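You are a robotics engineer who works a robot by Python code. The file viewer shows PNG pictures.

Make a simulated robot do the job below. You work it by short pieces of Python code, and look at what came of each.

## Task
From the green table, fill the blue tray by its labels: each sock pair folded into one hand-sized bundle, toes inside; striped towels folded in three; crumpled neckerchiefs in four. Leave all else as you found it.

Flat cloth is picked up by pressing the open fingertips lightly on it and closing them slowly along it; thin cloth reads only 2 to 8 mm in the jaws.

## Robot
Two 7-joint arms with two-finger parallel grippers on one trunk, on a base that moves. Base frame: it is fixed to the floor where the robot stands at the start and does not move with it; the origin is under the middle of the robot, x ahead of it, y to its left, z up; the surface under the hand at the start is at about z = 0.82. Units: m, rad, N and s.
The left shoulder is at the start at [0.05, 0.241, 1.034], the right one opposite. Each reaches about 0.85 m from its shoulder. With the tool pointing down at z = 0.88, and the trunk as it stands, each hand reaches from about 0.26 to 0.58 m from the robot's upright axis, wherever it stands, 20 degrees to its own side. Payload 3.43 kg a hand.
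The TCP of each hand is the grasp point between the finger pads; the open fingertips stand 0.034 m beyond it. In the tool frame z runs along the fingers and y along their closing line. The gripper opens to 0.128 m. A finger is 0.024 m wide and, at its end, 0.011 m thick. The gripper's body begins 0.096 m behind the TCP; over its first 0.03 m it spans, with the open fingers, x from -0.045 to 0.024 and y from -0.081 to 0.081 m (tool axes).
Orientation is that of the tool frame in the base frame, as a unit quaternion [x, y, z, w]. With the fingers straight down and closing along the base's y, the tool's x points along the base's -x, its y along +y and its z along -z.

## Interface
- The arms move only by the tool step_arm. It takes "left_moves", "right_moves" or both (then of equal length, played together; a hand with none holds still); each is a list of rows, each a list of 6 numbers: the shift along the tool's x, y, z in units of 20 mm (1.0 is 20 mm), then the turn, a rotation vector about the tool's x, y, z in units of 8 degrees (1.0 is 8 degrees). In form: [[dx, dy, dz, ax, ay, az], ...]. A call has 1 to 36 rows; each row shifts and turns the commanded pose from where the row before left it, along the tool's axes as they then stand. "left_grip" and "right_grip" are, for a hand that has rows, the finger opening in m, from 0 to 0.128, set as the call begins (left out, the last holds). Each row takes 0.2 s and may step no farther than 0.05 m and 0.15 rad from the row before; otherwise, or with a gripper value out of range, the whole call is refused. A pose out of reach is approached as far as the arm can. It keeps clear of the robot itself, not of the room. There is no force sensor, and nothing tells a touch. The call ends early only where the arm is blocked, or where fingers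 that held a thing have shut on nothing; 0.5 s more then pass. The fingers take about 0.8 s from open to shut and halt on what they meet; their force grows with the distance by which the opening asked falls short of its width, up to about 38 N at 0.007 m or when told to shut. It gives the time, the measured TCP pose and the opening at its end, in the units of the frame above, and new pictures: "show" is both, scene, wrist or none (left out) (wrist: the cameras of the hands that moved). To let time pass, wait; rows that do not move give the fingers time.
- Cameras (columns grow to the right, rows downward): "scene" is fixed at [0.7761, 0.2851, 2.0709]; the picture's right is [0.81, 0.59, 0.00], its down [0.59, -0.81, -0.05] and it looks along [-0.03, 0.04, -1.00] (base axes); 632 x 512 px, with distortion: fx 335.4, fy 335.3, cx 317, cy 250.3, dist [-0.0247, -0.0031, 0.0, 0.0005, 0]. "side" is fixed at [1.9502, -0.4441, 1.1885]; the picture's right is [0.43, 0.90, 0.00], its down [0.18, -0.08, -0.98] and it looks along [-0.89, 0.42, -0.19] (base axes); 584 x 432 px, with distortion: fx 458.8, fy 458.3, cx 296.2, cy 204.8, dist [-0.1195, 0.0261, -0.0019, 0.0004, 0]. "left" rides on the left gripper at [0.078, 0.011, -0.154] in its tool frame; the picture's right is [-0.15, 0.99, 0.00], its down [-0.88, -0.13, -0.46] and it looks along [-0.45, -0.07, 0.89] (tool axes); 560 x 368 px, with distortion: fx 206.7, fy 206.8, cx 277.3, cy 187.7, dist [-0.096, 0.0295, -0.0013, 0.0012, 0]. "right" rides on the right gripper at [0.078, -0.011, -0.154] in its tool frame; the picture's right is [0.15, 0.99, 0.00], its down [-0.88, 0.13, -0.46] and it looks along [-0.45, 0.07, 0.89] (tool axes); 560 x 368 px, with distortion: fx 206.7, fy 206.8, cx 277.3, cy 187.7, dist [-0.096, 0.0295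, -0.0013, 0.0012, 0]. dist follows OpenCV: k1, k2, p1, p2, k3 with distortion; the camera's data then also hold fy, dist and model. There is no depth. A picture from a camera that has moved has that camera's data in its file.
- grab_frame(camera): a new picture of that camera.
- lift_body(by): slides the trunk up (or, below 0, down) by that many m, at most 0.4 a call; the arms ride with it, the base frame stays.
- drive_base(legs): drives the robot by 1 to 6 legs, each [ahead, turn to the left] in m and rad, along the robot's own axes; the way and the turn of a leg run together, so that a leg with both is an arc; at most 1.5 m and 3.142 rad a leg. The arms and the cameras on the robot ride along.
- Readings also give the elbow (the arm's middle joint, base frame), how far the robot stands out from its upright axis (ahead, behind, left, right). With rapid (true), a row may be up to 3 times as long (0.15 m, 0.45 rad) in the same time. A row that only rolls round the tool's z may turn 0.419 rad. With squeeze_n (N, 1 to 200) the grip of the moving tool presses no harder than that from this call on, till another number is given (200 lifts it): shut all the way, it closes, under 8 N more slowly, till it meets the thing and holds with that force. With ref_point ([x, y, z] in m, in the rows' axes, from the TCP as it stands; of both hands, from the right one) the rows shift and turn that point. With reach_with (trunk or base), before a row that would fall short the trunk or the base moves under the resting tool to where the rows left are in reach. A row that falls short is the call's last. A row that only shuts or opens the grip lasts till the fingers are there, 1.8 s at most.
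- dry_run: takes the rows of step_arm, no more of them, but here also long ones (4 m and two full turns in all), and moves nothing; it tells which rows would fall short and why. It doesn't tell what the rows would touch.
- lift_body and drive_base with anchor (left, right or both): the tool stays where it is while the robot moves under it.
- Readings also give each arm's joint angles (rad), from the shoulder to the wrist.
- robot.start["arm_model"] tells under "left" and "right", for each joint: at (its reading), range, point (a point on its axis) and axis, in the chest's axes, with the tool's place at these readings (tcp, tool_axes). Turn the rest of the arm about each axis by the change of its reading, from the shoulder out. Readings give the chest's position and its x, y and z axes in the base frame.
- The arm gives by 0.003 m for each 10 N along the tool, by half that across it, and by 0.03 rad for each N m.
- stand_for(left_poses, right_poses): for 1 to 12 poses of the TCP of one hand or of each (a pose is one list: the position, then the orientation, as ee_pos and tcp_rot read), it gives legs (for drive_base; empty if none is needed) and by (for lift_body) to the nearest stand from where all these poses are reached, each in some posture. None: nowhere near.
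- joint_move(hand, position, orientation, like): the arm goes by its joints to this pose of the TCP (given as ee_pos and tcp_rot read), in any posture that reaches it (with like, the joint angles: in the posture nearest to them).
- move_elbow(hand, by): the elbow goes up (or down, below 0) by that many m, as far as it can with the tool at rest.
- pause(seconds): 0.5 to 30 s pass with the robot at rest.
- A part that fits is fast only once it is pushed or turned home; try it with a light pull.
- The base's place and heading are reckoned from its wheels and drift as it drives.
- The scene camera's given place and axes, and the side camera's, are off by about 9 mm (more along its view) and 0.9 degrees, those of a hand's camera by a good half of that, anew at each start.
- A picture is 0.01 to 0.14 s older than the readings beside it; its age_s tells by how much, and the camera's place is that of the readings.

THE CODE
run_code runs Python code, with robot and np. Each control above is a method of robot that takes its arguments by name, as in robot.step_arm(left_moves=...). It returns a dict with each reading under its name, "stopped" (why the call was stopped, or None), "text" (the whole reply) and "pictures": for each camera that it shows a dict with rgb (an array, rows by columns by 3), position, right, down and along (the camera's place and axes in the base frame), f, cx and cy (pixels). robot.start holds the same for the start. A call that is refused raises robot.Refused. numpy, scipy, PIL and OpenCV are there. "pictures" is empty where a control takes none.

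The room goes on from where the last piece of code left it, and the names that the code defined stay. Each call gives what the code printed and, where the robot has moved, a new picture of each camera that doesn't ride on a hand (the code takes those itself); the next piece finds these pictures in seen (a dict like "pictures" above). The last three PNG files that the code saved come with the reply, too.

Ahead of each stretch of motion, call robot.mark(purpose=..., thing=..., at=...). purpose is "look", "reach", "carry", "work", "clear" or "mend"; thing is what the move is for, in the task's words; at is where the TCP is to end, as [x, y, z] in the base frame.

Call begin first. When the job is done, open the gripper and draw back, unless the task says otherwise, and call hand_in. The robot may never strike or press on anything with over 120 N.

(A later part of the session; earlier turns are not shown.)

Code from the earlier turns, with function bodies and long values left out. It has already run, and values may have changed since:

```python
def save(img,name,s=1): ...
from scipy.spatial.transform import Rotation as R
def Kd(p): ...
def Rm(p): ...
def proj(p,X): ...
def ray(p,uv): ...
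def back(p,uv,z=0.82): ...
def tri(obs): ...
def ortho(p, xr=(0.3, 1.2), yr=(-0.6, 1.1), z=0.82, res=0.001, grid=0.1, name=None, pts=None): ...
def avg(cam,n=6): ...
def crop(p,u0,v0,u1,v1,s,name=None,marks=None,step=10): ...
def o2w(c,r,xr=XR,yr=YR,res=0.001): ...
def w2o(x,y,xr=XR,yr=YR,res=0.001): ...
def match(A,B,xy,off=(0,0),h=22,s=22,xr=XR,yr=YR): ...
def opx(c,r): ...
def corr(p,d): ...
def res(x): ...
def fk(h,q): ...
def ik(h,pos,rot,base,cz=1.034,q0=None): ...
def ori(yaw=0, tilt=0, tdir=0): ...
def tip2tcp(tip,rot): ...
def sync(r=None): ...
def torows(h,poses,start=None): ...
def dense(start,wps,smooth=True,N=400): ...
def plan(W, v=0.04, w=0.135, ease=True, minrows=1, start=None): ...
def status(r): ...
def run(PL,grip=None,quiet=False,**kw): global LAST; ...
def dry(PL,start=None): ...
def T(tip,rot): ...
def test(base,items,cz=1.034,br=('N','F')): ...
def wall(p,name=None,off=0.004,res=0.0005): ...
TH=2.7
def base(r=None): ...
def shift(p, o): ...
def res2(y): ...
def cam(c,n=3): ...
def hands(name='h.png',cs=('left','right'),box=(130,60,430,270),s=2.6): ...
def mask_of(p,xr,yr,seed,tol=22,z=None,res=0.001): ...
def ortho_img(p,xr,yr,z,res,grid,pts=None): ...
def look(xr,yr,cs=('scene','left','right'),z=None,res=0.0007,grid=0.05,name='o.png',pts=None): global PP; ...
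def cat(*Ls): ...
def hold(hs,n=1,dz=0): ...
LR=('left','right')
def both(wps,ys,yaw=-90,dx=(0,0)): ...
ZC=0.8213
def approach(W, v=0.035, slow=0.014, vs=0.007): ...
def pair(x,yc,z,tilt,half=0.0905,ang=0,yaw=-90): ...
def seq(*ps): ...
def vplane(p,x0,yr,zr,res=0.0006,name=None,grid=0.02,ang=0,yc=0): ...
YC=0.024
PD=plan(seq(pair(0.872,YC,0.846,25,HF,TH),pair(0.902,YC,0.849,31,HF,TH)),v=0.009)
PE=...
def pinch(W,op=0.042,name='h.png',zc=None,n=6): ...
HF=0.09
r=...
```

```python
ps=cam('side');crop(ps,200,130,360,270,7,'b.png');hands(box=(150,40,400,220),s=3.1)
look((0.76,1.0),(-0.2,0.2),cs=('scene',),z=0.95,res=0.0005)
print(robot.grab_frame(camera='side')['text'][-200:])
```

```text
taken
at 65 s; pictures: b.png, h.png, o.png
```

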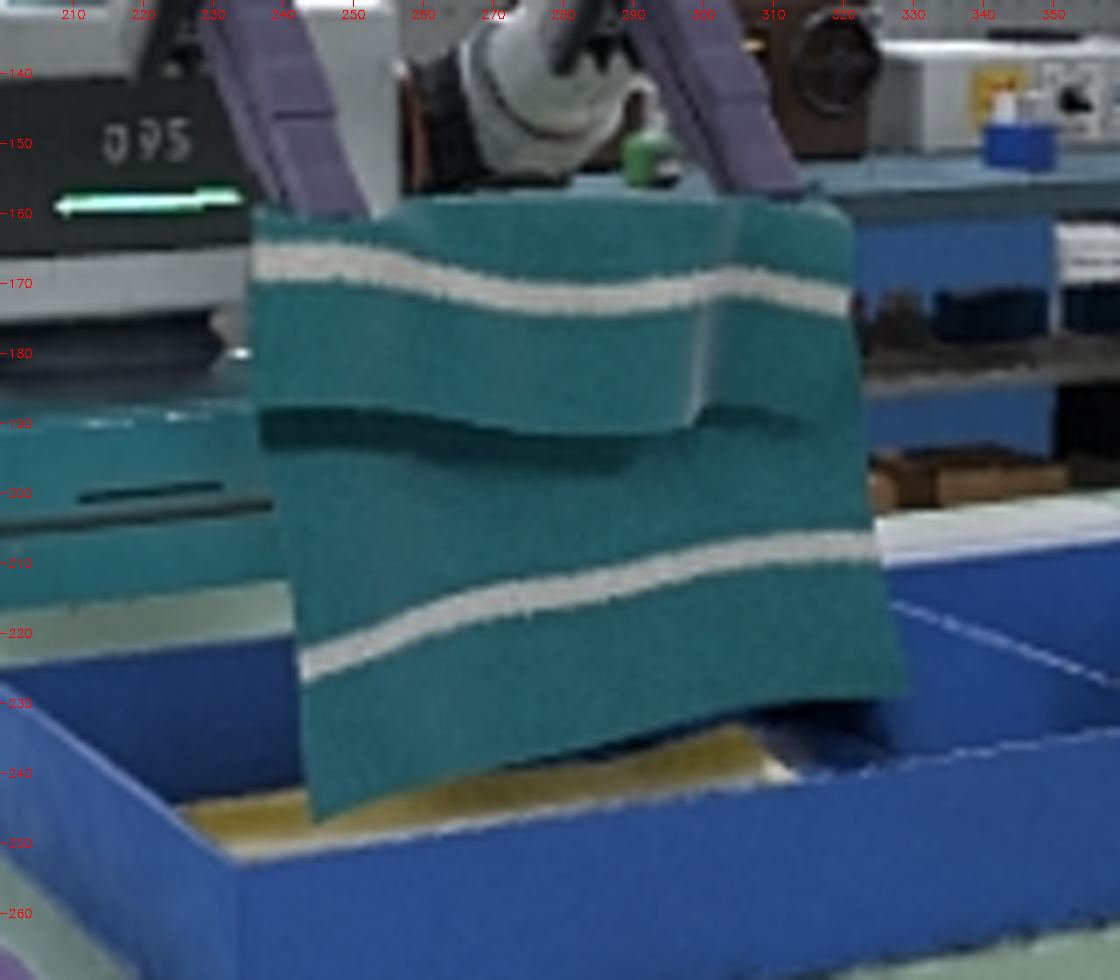

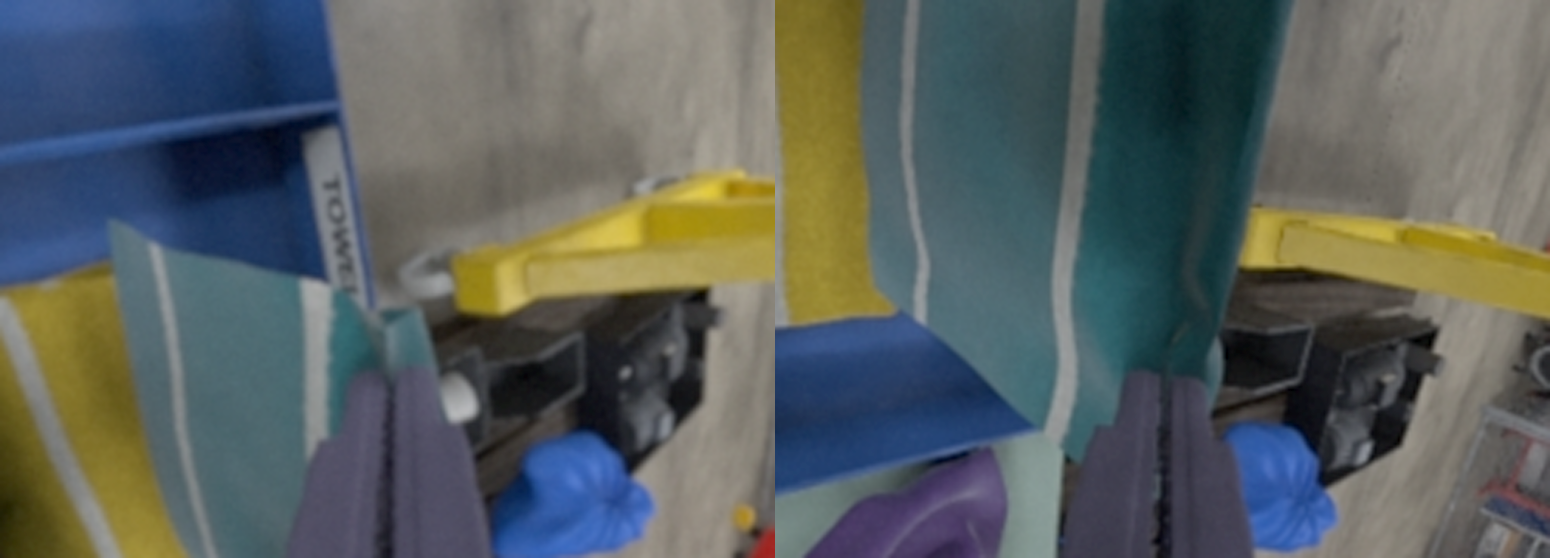

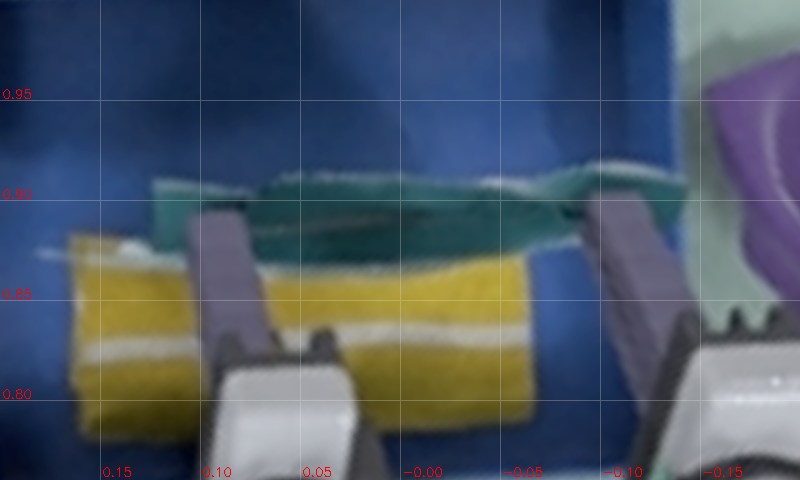

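```python
pl=cam('left');pr=cam('right');pc=cam('scene')
print(tri([(ps,(329,228.7)),(pl,(185.2,110))]))
print(tri([(ps,(244.5,247)),(pr,(181.8,131.5))]))
def onplane(p,uv,x0):
    v=ray(p,[uv])[0];return p['position']+v*(x0-p['position'][0])/v[0]
print(onplane(ps,(236.5,188),0.908),onplane(ps,(322,191),0.90),onplane(ps,(275,191.5),0.91))
print(onplane(ps,(242.5,225),0.885),onplane(ps,(325,207.5),0.875))
```

```text
(array([0.8807614 , 0.17387059, 0.86869102]), [array([ 0.4, -0.1]), array([-0.2,  0.8])])
(array([ 0.88253567, -0.07675499,  0.8487108 ]), [array([ 0.2, -0. ]), array([-0.1,  0.3])])
[ 0.908      -0.10319414  1.00764536] [0.9        0.13786574 0.98087395] [ 0.91       -0.00280234  0.99174241]
[ 0.885      -0.08211344  0.90801969] [0.875      0.16207519 0.92894586]
at 65 s; pictures: none, as the robot has not moved
```

```python
def pairr(x,yc,z,tilt,half,ang=0,roll=0,yaw=-90):
    # roll>0: right hand higher
    a=np.radians(ang);Rr=R.from_rotvec(np.array([np.cos(a),np.sin(a),0])*np.radians(-roll))
    d=Rr.apply(np.array([-np.sin(a),np.cos(a),0])*half);c=np.array([x,yc,z]);ro=Rr*ori(yaw+ang,tilt,ang)
    return {'left':T(c+d,ro),'right':T(c-d,ro)}
robot.mark(purpose='mend',thing='teal striped towel',at=[0.55,0.12,0.89])
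PL=plan(seq(pairr(0.85,YC,1.115,44,HF,TH,2),pairr(0.72,YC,1.125,32,HF,TH,4),pairr(0.50,0.03,1.09,5,HF,TH,5),pairr(0.415,0.03,1.05,0,HF,TH,5)),v=0.033)
PB=plan(seq(pairr(0.408,0.03,1.036,0,HF,TH,5),pairr(0.432,0.031,1.014,0,HF,TH,5),pairr(0.555,0.036,0.905,5,HF,TH,5),pairr(0.555,0.036,0.872,8,HF,TH+2,3)),v=0.02,start={h:PL[h][-1] for h in LR})
dry(cat(PL,PB))
r=run(PL,quiet=True);r=run(PB)
hands(box=(130,40,430,240),s=2.6);look((0.35,0.75),(-0.15,0.21));crop(cam('side'),180,150,340,250,7,'b.png');
```

```text
every row is in reach
left tip [0.5481 0.1247 0.8683] err mm [ 0.4 -0.7  1. ] deg 0.4 w 0.0022 q [2.05, 0.52, -1.76, 1.99, 1.84, -1.4, -0.1] el [0.434, 0.427, 1.159]
right tip [ 0.5624 -0.0537  0.8783] err mm [-0.  -0.3  1.6] deg 0.4 w 0.0025 q [2.3, 0.47, -2.02, 1.96, -1.14, 1.29, -0.33] el [0.426, -0.319, 1.218]
t 72.3 base [0.143, 0.0408, 0.038] chest [0.147, 0.0383, 1.034] stopped None
at 72 s; pictures: scene, side, h.png, o.png, b.png
```

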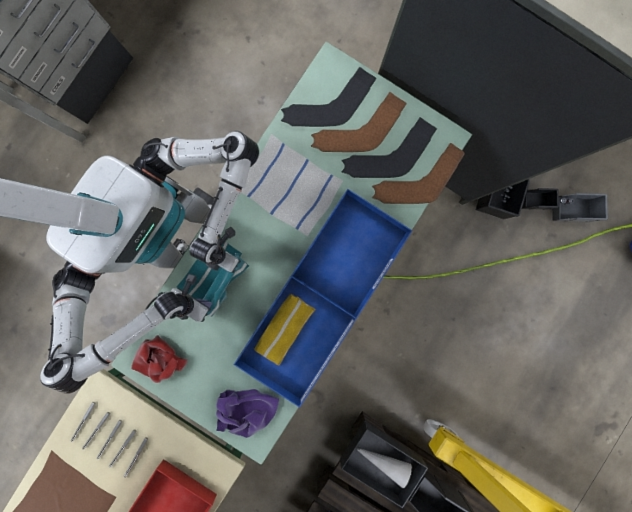

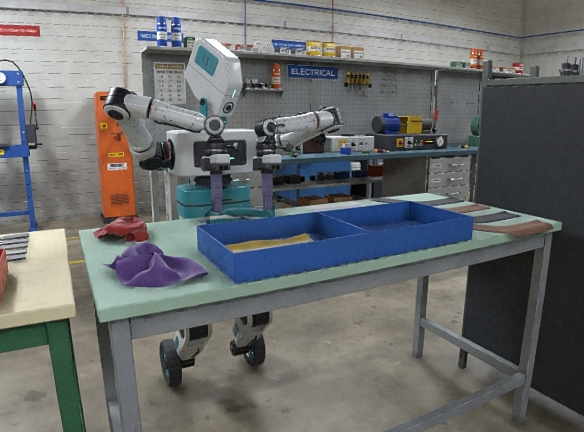

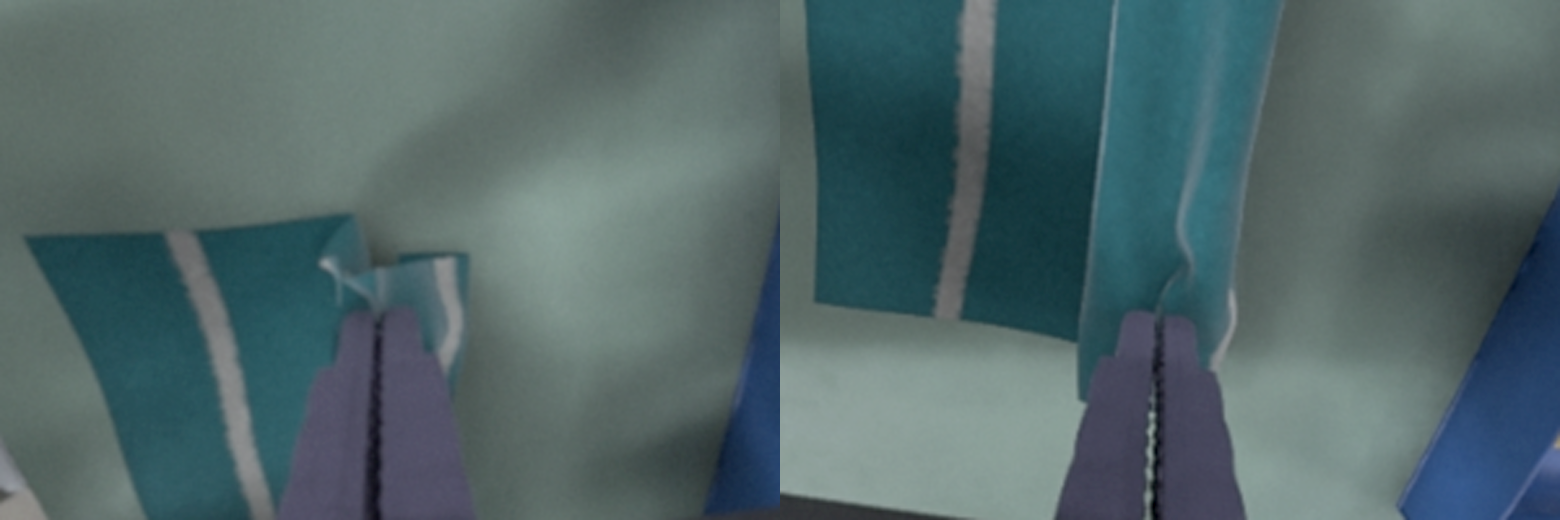

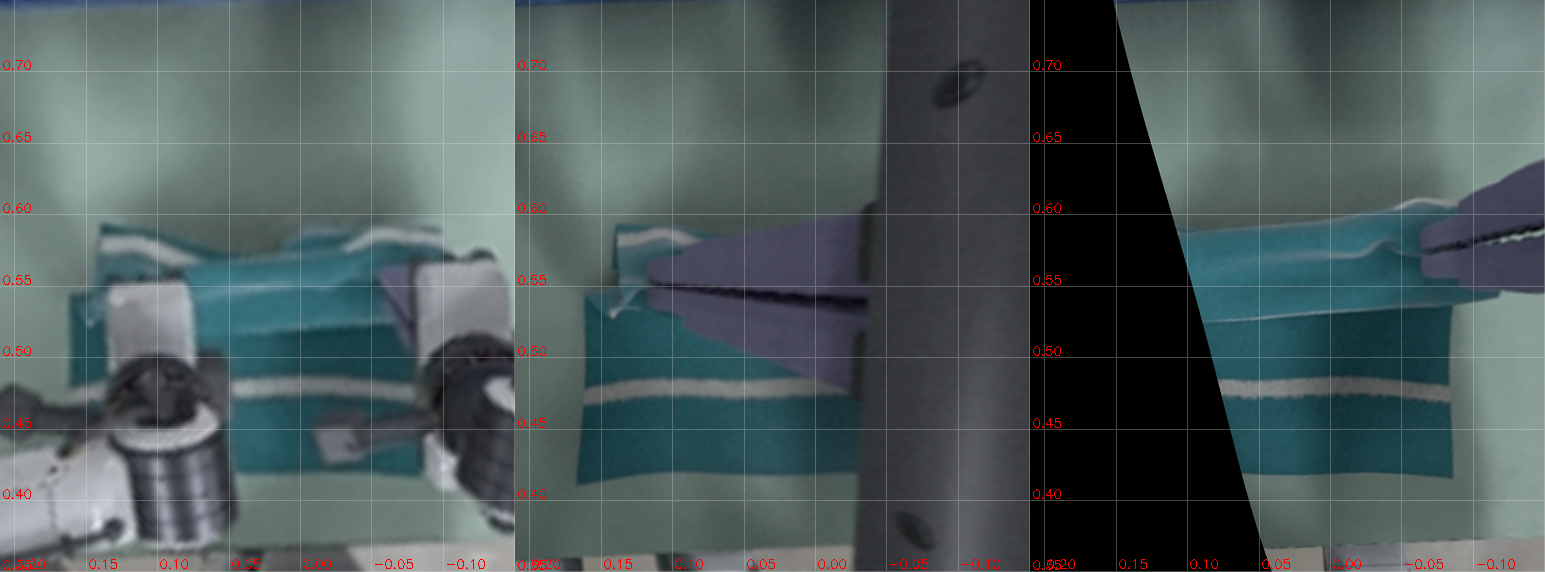

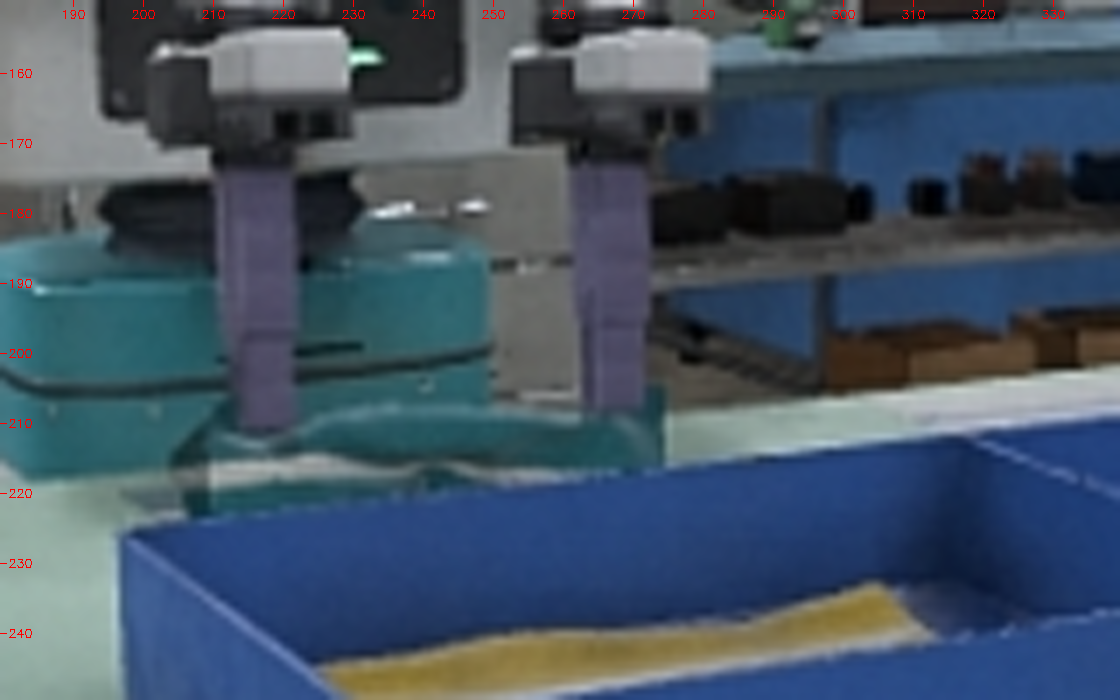

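```python
PB=plan(seq(pairr(0.59,0.036,0.858,0,HF,TH+2.5,1.5),pairr(0.607,0.036,0.846,-5,HF,TH+2.5,0)),v=0.018)
r=run(PB,quiet=True)
PD=plan(seq(pair(0.612,0.036,0.848,-5,HF,TH+2.5),pair(0.622,0.036,0.866,-5,HF,TH+2)),v=0.008)
PE=plan(seq(pair(0.615,0.036,0.892,-3,HF,2),pair(0.535,0.039,0.885,0,HF,0)),v=0.03,start={h:PD[h][-1] for h in LR})
r=run(cat(hold(LR,1),PD,PE),grip={'left':0.034,'right':0.034})
hands(box=(130,40,430,240),s=2.6);look((0.35,0.75),(-0.15,0.21))
```

```text
left tip [0.5355 0.1288 0.8848] err mm [ 0.4 -0.2 -0.2] deg 0.2 w 0.0343 q [2.05, 0.48, -1.73, 1.86, 1.99, -1.52, -0.26] el [0.44, 0.414, 1.162]
right tip [ 0.5348 -0.0516  0.8854] err mm [-0.3 -0.4  0.4] deg 0.4 w 0.0345 q [2.3, 0.49, -2.01, 1.92, -0.99, 1.33, -0.32] el [0.425, -0.324, 1.216]
t 77.1 base [0.143, 0.0408, 0.038] chest [0.1471, 0.0384, 1.0346] stopped None
at 77 s; pictures: scene, side, h.png, o.png
```

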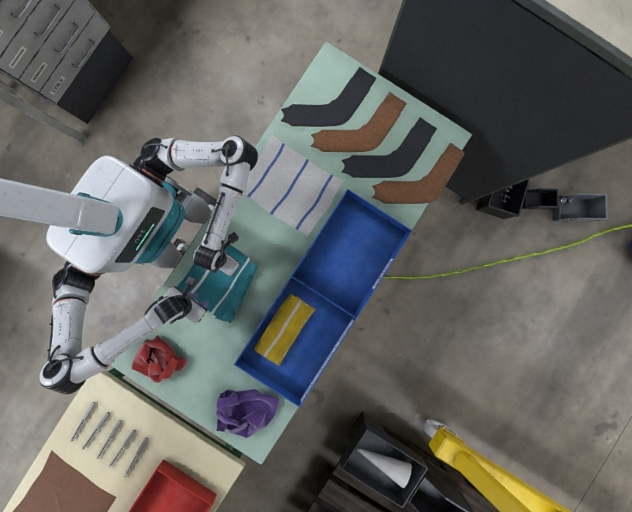

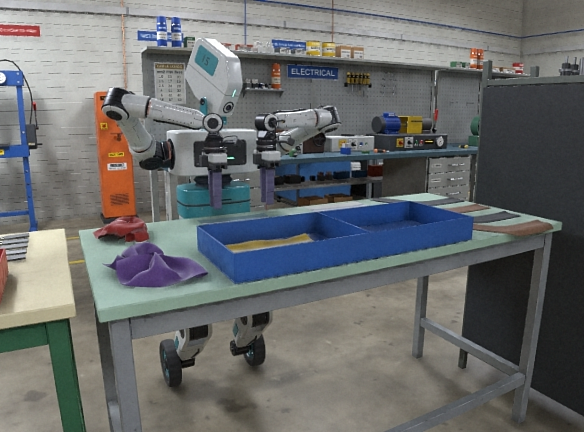

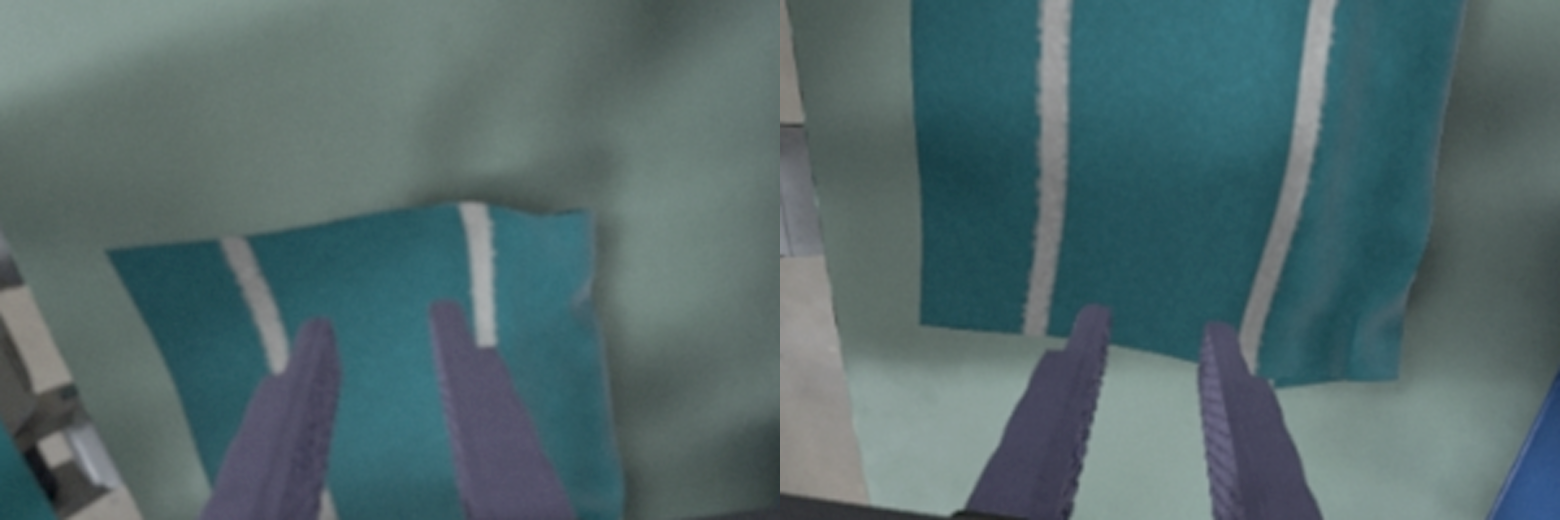

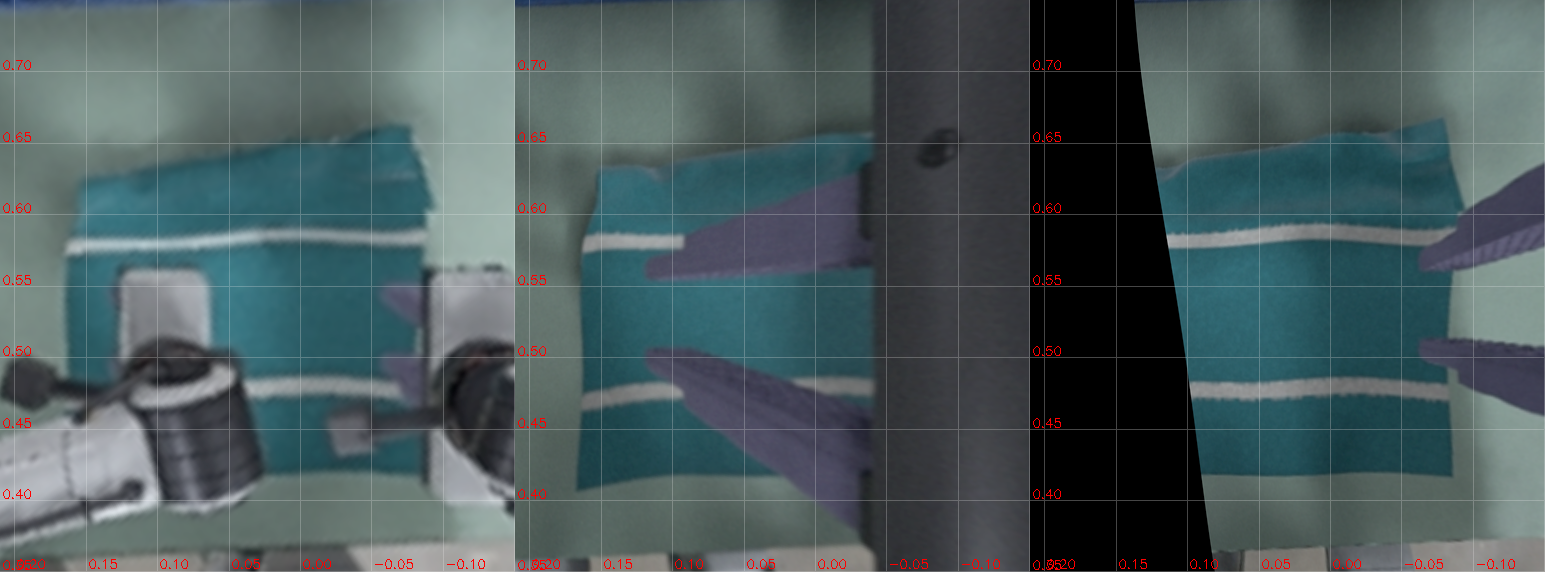

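```python
robot.mark(purpose='mend',thing='teal striped towel',at=[0.525,0.129,0.853])
HF=0.088
r=pinch(seq(pair(0.5255,0.040,ZC-0.0028,0,HF,0.8)),op=0.044,zc=ZC)
hands(box=(130,40,430,240),s=2.6);look((0.35,0.75),(-0.15,0.21))
```

```text
left tip [0.5246 0.1273 0.8217] err mm [ 0.  -0.7  3.2] deg 0.5 w 0.044 q [1.96, 0.48, -1.82, 1.96, 1.87, -1.39, -0.17] el [0.45, 0.415, 1.139]
right tip [ 0.5265 -0.0483  0.8215] err mm [-0.3 -0.3  3. ] deg 0.2 w 0.0445 q [2.21, 0.46, -2.09, 2.01, -1.11, 1.18, -0.25] el [0.443, -0.317, 1.197]
t 78.4 base [0.143, 0.0408, 0.038] chest [0.1463, 0.0385, 1.0347] stopped None
left tip [0.5255 0.1268 0.822 ] err mm [ 1.  -1.2  3.5] deg 0.3 w 0.0022 q [1.96, 0.48, -1.81, 1.96, 1.87, -1.39, -0.18] el [0.45, 0.414, 1.139]
right tip [ 0.5272 -0.0478  0.8215] err mm [0.2 0.2 3. ] deg 0.5 w 0.0025 q [2.21, 0.46, -2.09, 2.01, -1.12, 1.18, -0.25] el [0.443, -0.317, 1.197]
t 81.6 base [0.143, 0.0408, 0.038] chest [0.1465, 0.0384, 1.0343] stopped None
at 82 s; pictures: scene, side, h.png, o.png
```

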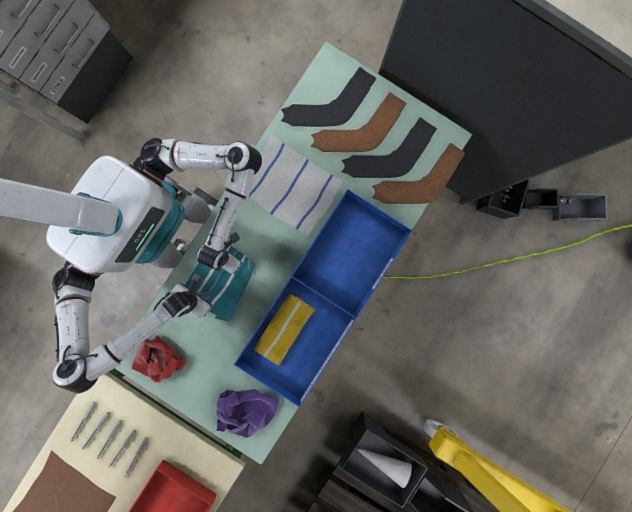

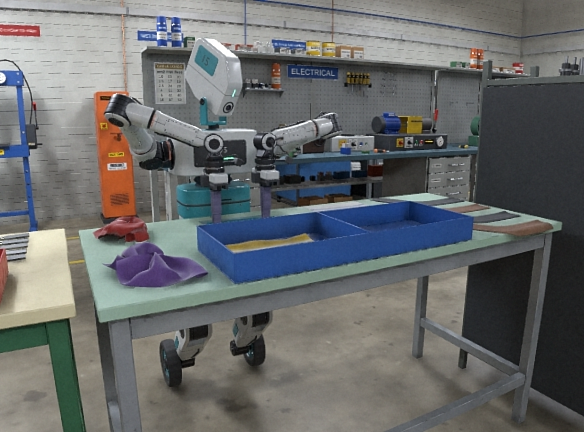

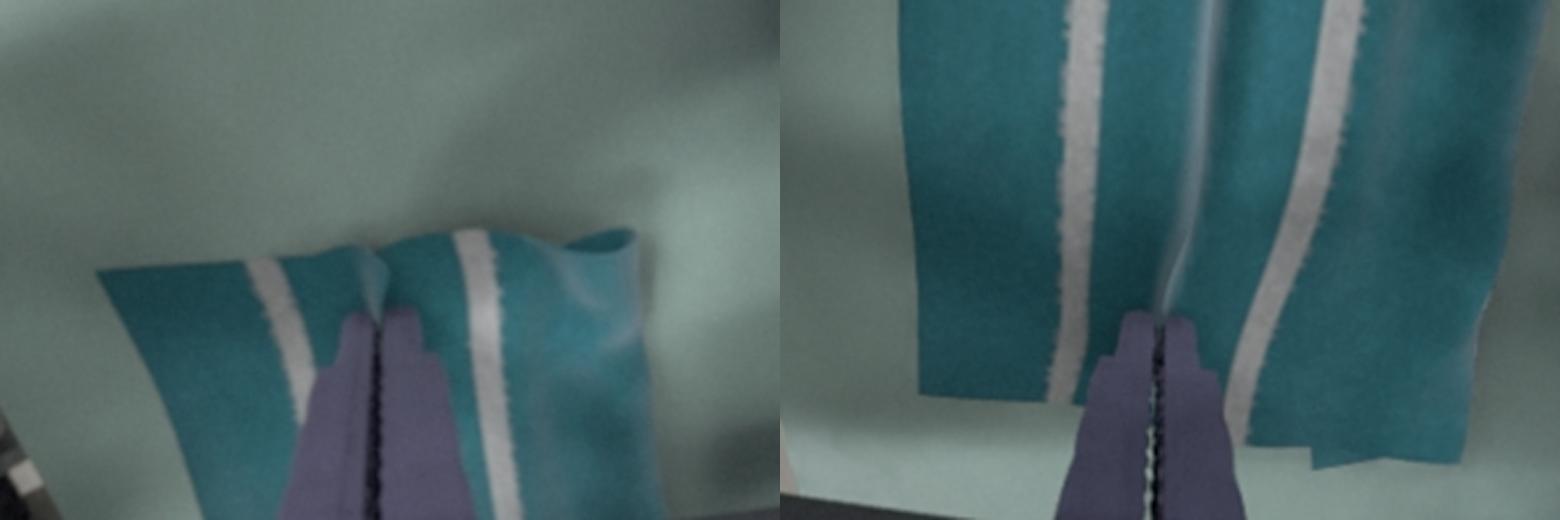

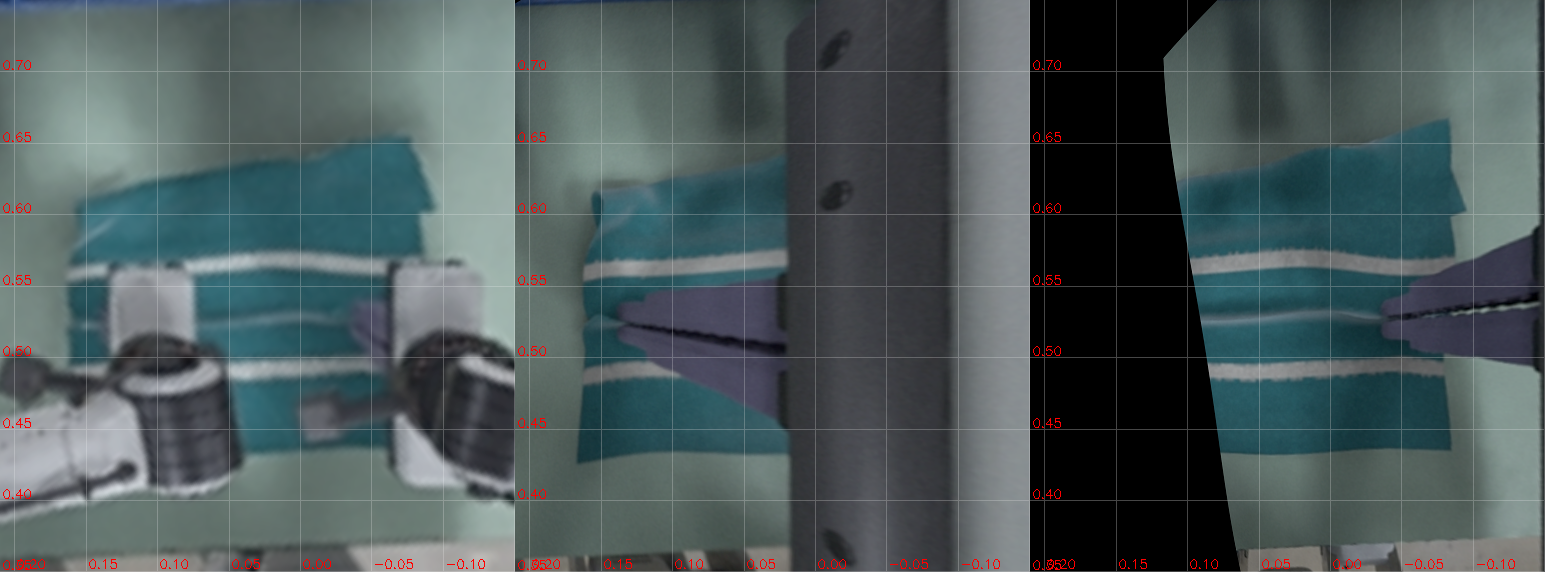

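```python
robot.mark(purpose='carry',thing='teal striped towel',at=[0.76,0.112,1.10])
PL=plan(seq(pair(0.53,0.04,0.92,2,HF,1),pair(0.56,0.036,1.05,10,HF,2),pair(0.66,0.03,1.125,24,HF,TH),pair(0.765,YC,1.115,30,HF,TH),pair(0.778,YC,1.075,28,HF,TH)),v=0.027)
r=run(PL)
ps=cam('side');crop(ps,200,130,360,270,6,'b.png');hands(box=(150,40,400,220),s=3.1)
look((0.7,0.95),(-0.2,0.2),cs=('scene',),z=0.87,res=0.0005)
```

```text
left tip [0.7737 0.1114 1.0747] err mm [-0.2 -0.5 -0.3] deg 0.2 w 0.0022 q [2.18, 0.11, -1.68, 0.93, 1.72, -1.56, -0.75] el [0.445, 0.304, 1.21]
right tip [ 0.7818 -0.0646  1.0753] err mm [-0.5 -0.6  0.2] deg 0.3 w 0.0025 q [2.31, 0.28, -1.94, 1.07, -1.22, 1.43, -0.86] el [0.436, -0.261, 1.2329]
t 86.2 base [0.143, 0.0408, 0.038] chest [0.1471, 0.0384, 1.0347] stopped None
at 88 s; pictures: scene, side, b.png, h.png, o.png
```

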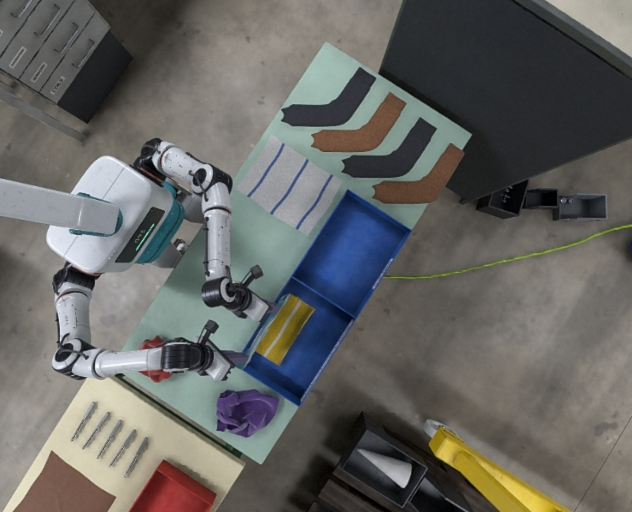

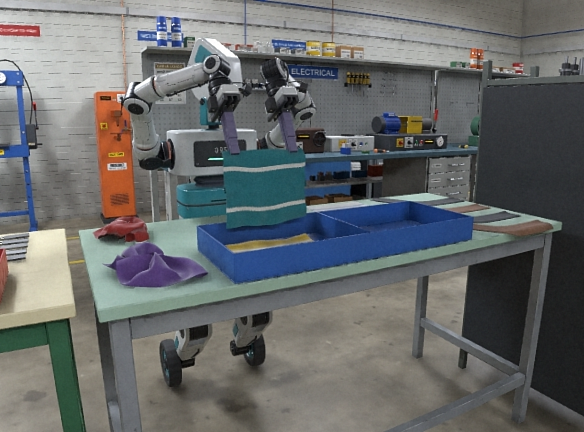

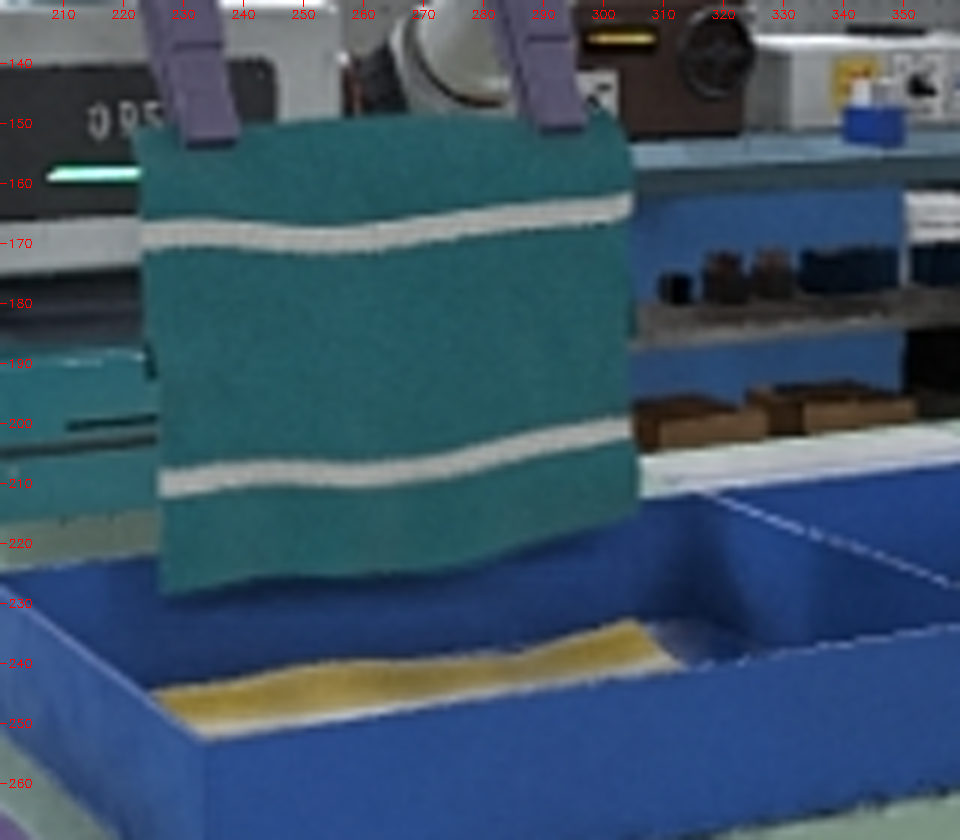

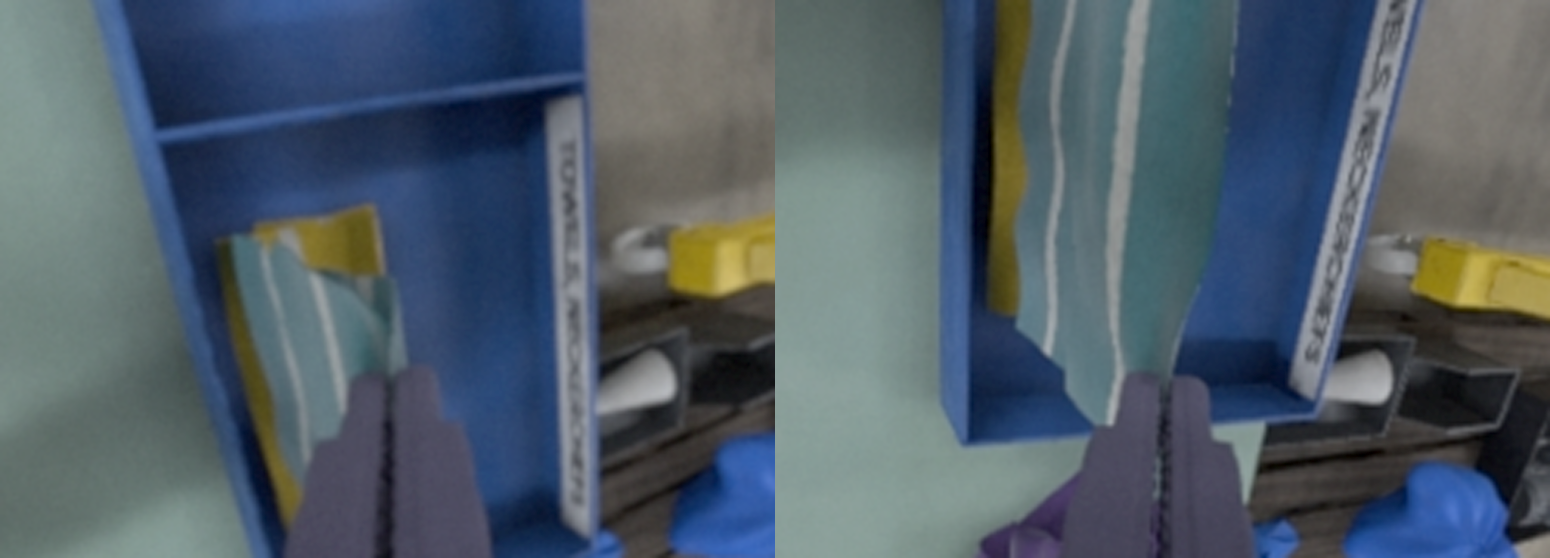

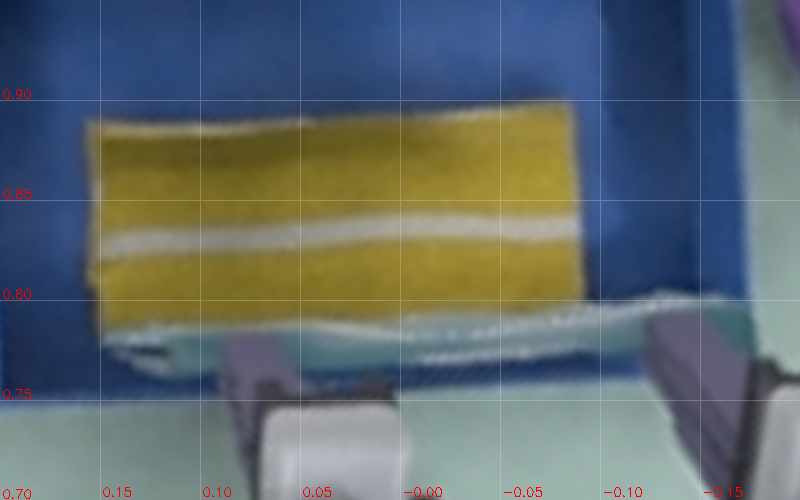

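```python
pl=cam('left');pr=cam('right')
print(tri([(ps,(306,215)),(pl,(232.3,116.5))]))
print(tri([(ps,(224,192.5)),(pr,(228.4,144.8))]))
print(onplane(ps,(226.3,228.7),0.797),onplane(ps,(265,225.3),0.79))
for uv in [(225,245),(255,239.5),(285,238.3),(305,233)]: print('yellow near fold',onplane(ps,uv,0.79))
```

```text
(array([0.78910851, 0.14867221, 0.89150299]), [array([ 0.3, -0. ]), array([-0.1,  0.5])])
(array([ 0.76326454, -0.07966333,  0.97022254]), [array([3.9, 0.6]), array([-2.7,  7.3])])
[ 0.797      -0.09774509  0.87950949] [0.79       0.01767054 0.87489594]
yellow near fold [ 0.79       -0.10082625  0.83225126]
yellow near fold [ 0.79       -0.01314328  0.83718467]
yellow near fold [0.79       0.0793438  0.82941296]
yellow near fold [0.79       0.14421901 0.8376587 ]
at 88 s; pictures: none, as the robot has not moved
```

```python
robot.mark(purpose='work',thing='teal striped towel',at=[0.79,0.112,0.89])
PB=plan(seq(pair(0.777,YC,1.04,28,HF,TH),pair(0.795,YC,1.018,30,HF,TH),pair(0.89,YC+0.003,0.929,36,HF,TH)),v=0.018)
PC=plan(seq(pair(0.888,YC+0.003,0.920,36,HF,TH),pair(0.868,YC+0.002,0.907,33,HF,TH),pair(0.828,YC,0.876,25,HF,TH),pair(0.806,YC-0.001,0.859,20,HF,TH)),v=0.014,start={h:PB[h][-1] for h in LR})
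dry(cat(PB,PC))
r=run(PB);hands('h0.png',box=(150,40,400,220),s=3.1)
look((0.72,0.96),(-0.15,0.2),z=0.837,res=0.0007)
```

```text
every row is in reach
left tip [0.8855 0.1145 0.9283] err mm [-0.3 -0.4 -0.6] deg 0.2 w 0.0022 q [1.89, 0.04, -1.84, 0.8, 1.52, -1.17, -0.75] el [0.486, 0.284, 1.126]
right tip [ 0.8939 -0.061   0.929 ] err mm [-0.2 -0.1  0.1] deg 0.2 w 0.0025 q [2.0, 0.21, -2.06, 0.96, -1.42, 1.03, -0.83] el [0.489, -0.239, 1.153]
t 91.3 base [0.143, 0.0408, 0.038] chest [0.1471, 0.0385, 1.0336] stopped None
at 91 s; pictures: scene, side, h0.png, o.png
```

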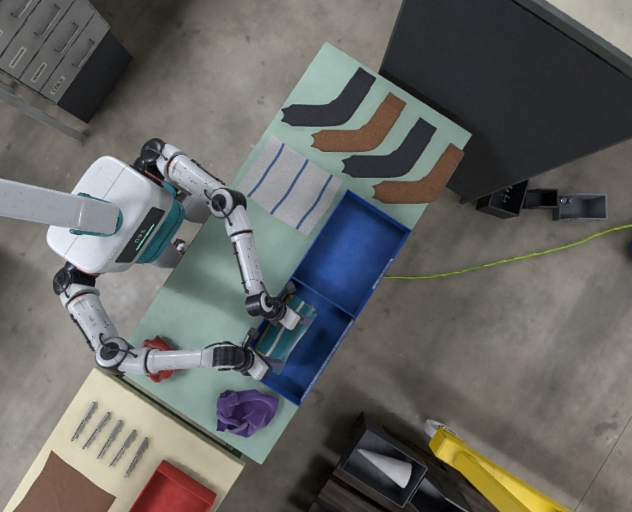

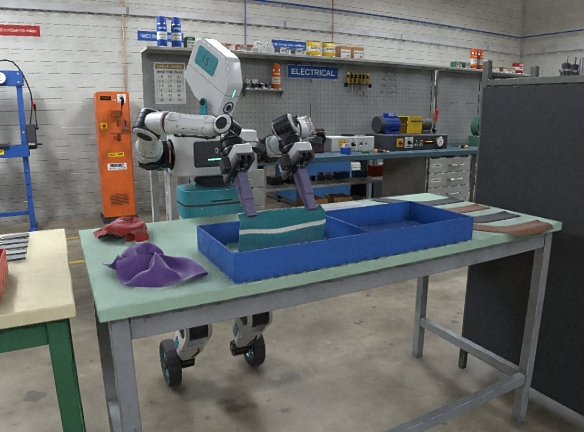

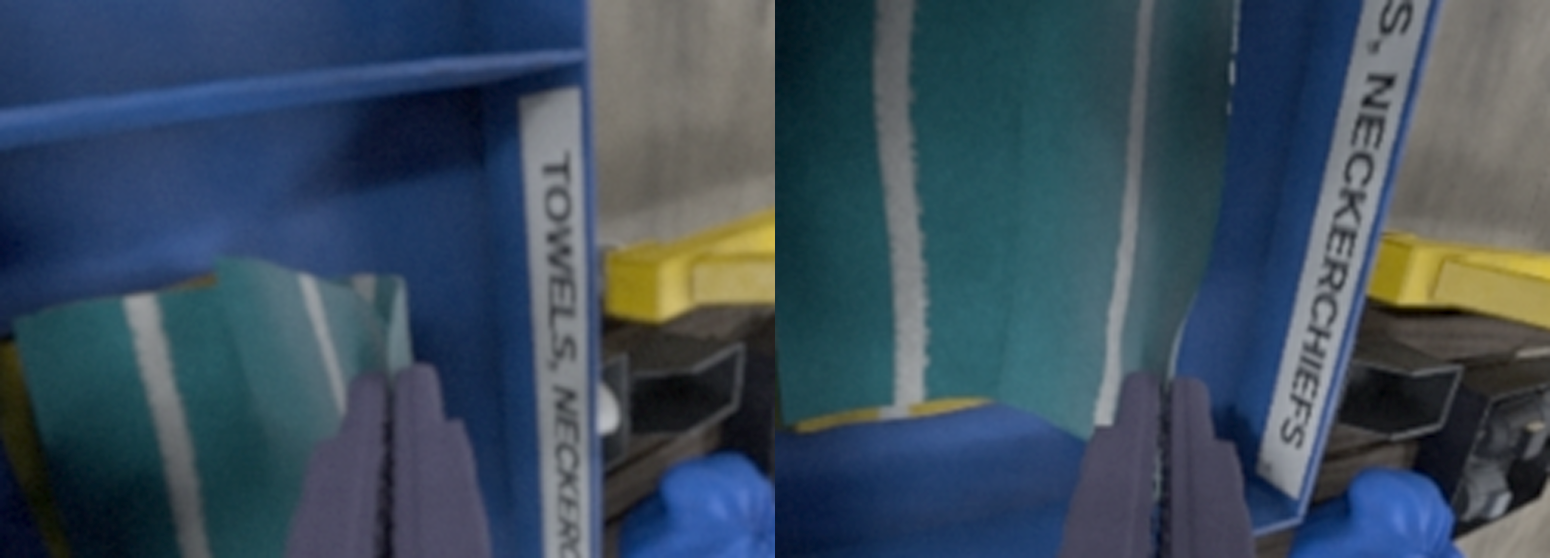

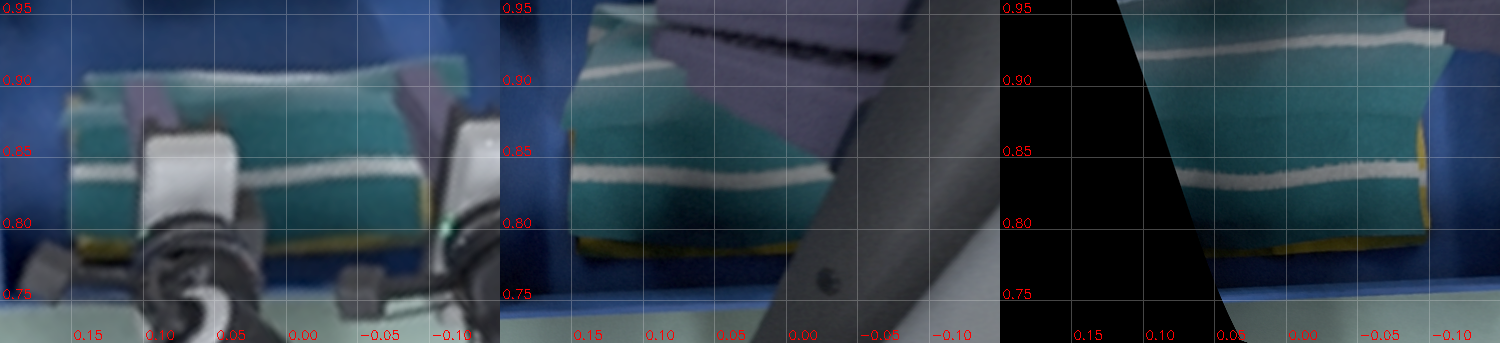

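```python
PC=plan(seq(pair(0.878,YC+0.003,0.924,35,HF,TH),pair(0.862,YC+0.002,0.910,32,HF,TH),pair(0.829,YC+0.001,0.879,25,HF,TH),pair(0.808,YC,0.859,20,HF,TH)),v=0.014)
r=run(PC);hands('h0.png',box=(150,40,400,220),s=3.1)
look((0.72,0.96),(-0.15,0.2),z=0.843,res=0.0007)
```

```text
left tip [0.8044 0.1109 0.8584] err mm [ 0.6 -1.1 -0.5] deg 0.1 w 0.0022 q [1.85, 0.12, -1.83, 0.98, 1.66, -1.31, -0.69] el [0.489, 0.307, 1.114]
right tip [ 0.8125 -0.0643  0.8596] err mm [ 0.5 -0.3  0.7] deg 0.2 w 0.0022 q [1.97, 0.27, -2.04, 1.11, -1.31, 1.18, -0.81] el [0.49, -0.258, 1.1429]
t 93.7 base [0.143, 0.0408, 0.038] chest [0.147, 0.0383, 1.0344] stopped None
at 94 s; pictures: scene, side, h0.png, o.png
```

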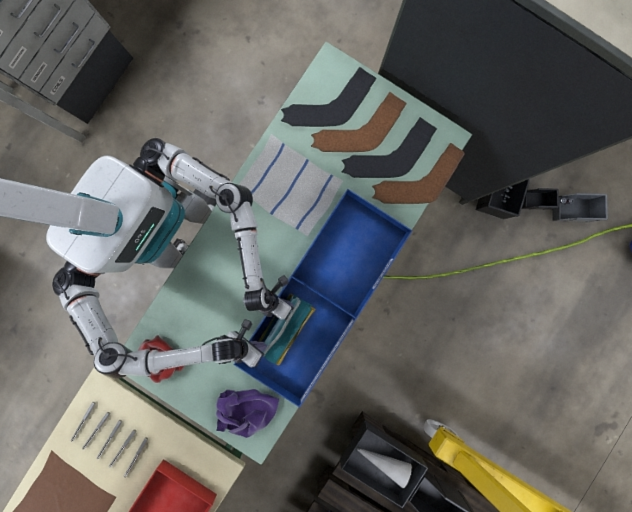

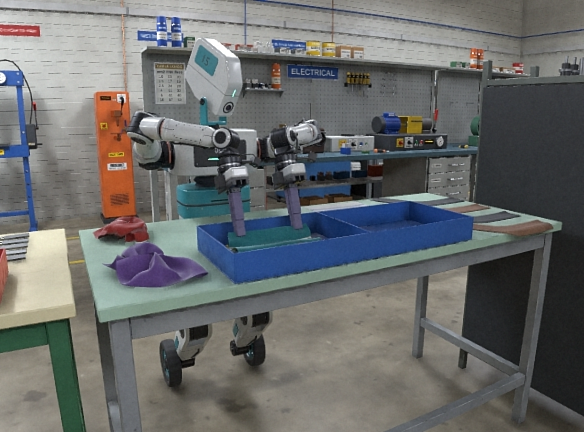

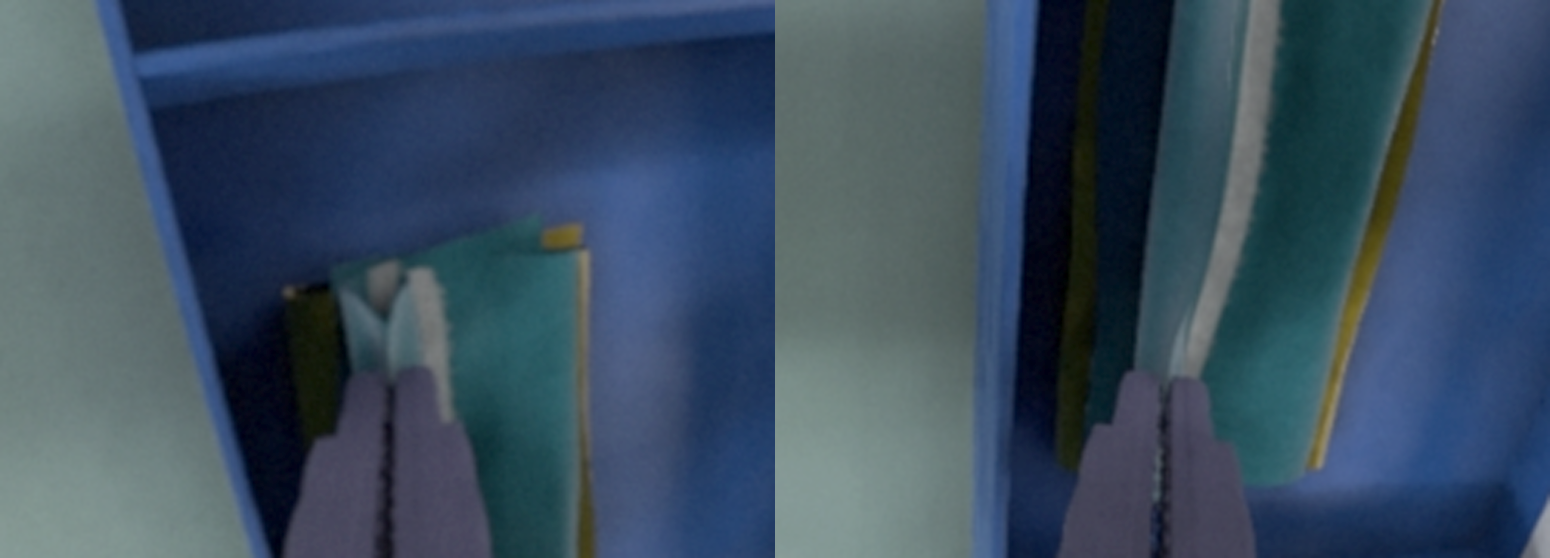

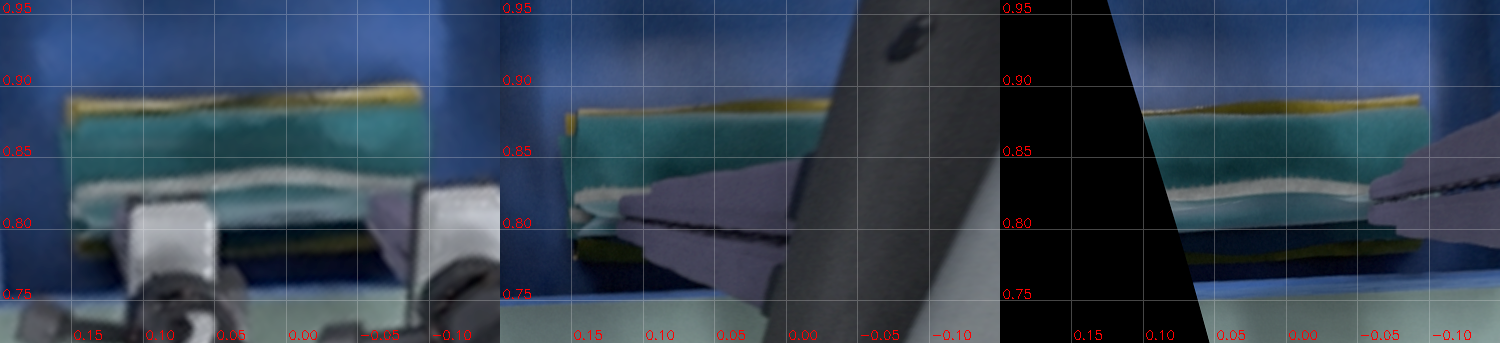

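```python
robot.mark(purpose='clear',thing='teal striped towel',at=[0.76,0.112,0.96])
PD=plan(seq(pair(0.805,YC,0.860,20,HF,TH),pair(0.794,YC,0.872,19,HF,TH),pair(0.786,YC,0.897,17,HF,TH)),v=0.009)
PE=plan(seq(pair(0.775,YC,0.925,15,HF,TH),pair(0.74,YC-0.005,0.955,12,HF,TH)),v=0.03,start={h:PD[h][-1] for h in LR})
r=run(cat(hold(LR,1),PD,PE),grip={'left':0.017,'right':0.017})
look((0.72,0.96),(-0.15,0.2),z=0.843,res=0.0007)
crop(cam('side'),180,190,400,280,7,'b.png');hands('h0.png',box=(200,60,450,240),s=3.1)
```

```text
left tip [0.7363 0.1067 0.9551] err mm [ 0.4 -0.4  0. ] deg 0.3 w 0.0173 q [2.01, 0.13, -1.72, 1.01, 1.82, -1.6, -0.7] el [0.47, 0.311, 1.164]
right tip [ 0.7441 -0.0699  0.9561] err mm [-0.3 -1.1  1. ] deg 0.3 w 0.0173 q [2.15, 0.32, -1.97, 1.16, -1.13, 1.46, -0.83] el [0.462, -0.272, 1.194]
t 97.1 base [0.143, 0.0408, 0.038] chest [0.147, 0.0384, 1.0347] stopped None
at 97 s; pictures: scene, side, o.png, b.png, h0.png
```

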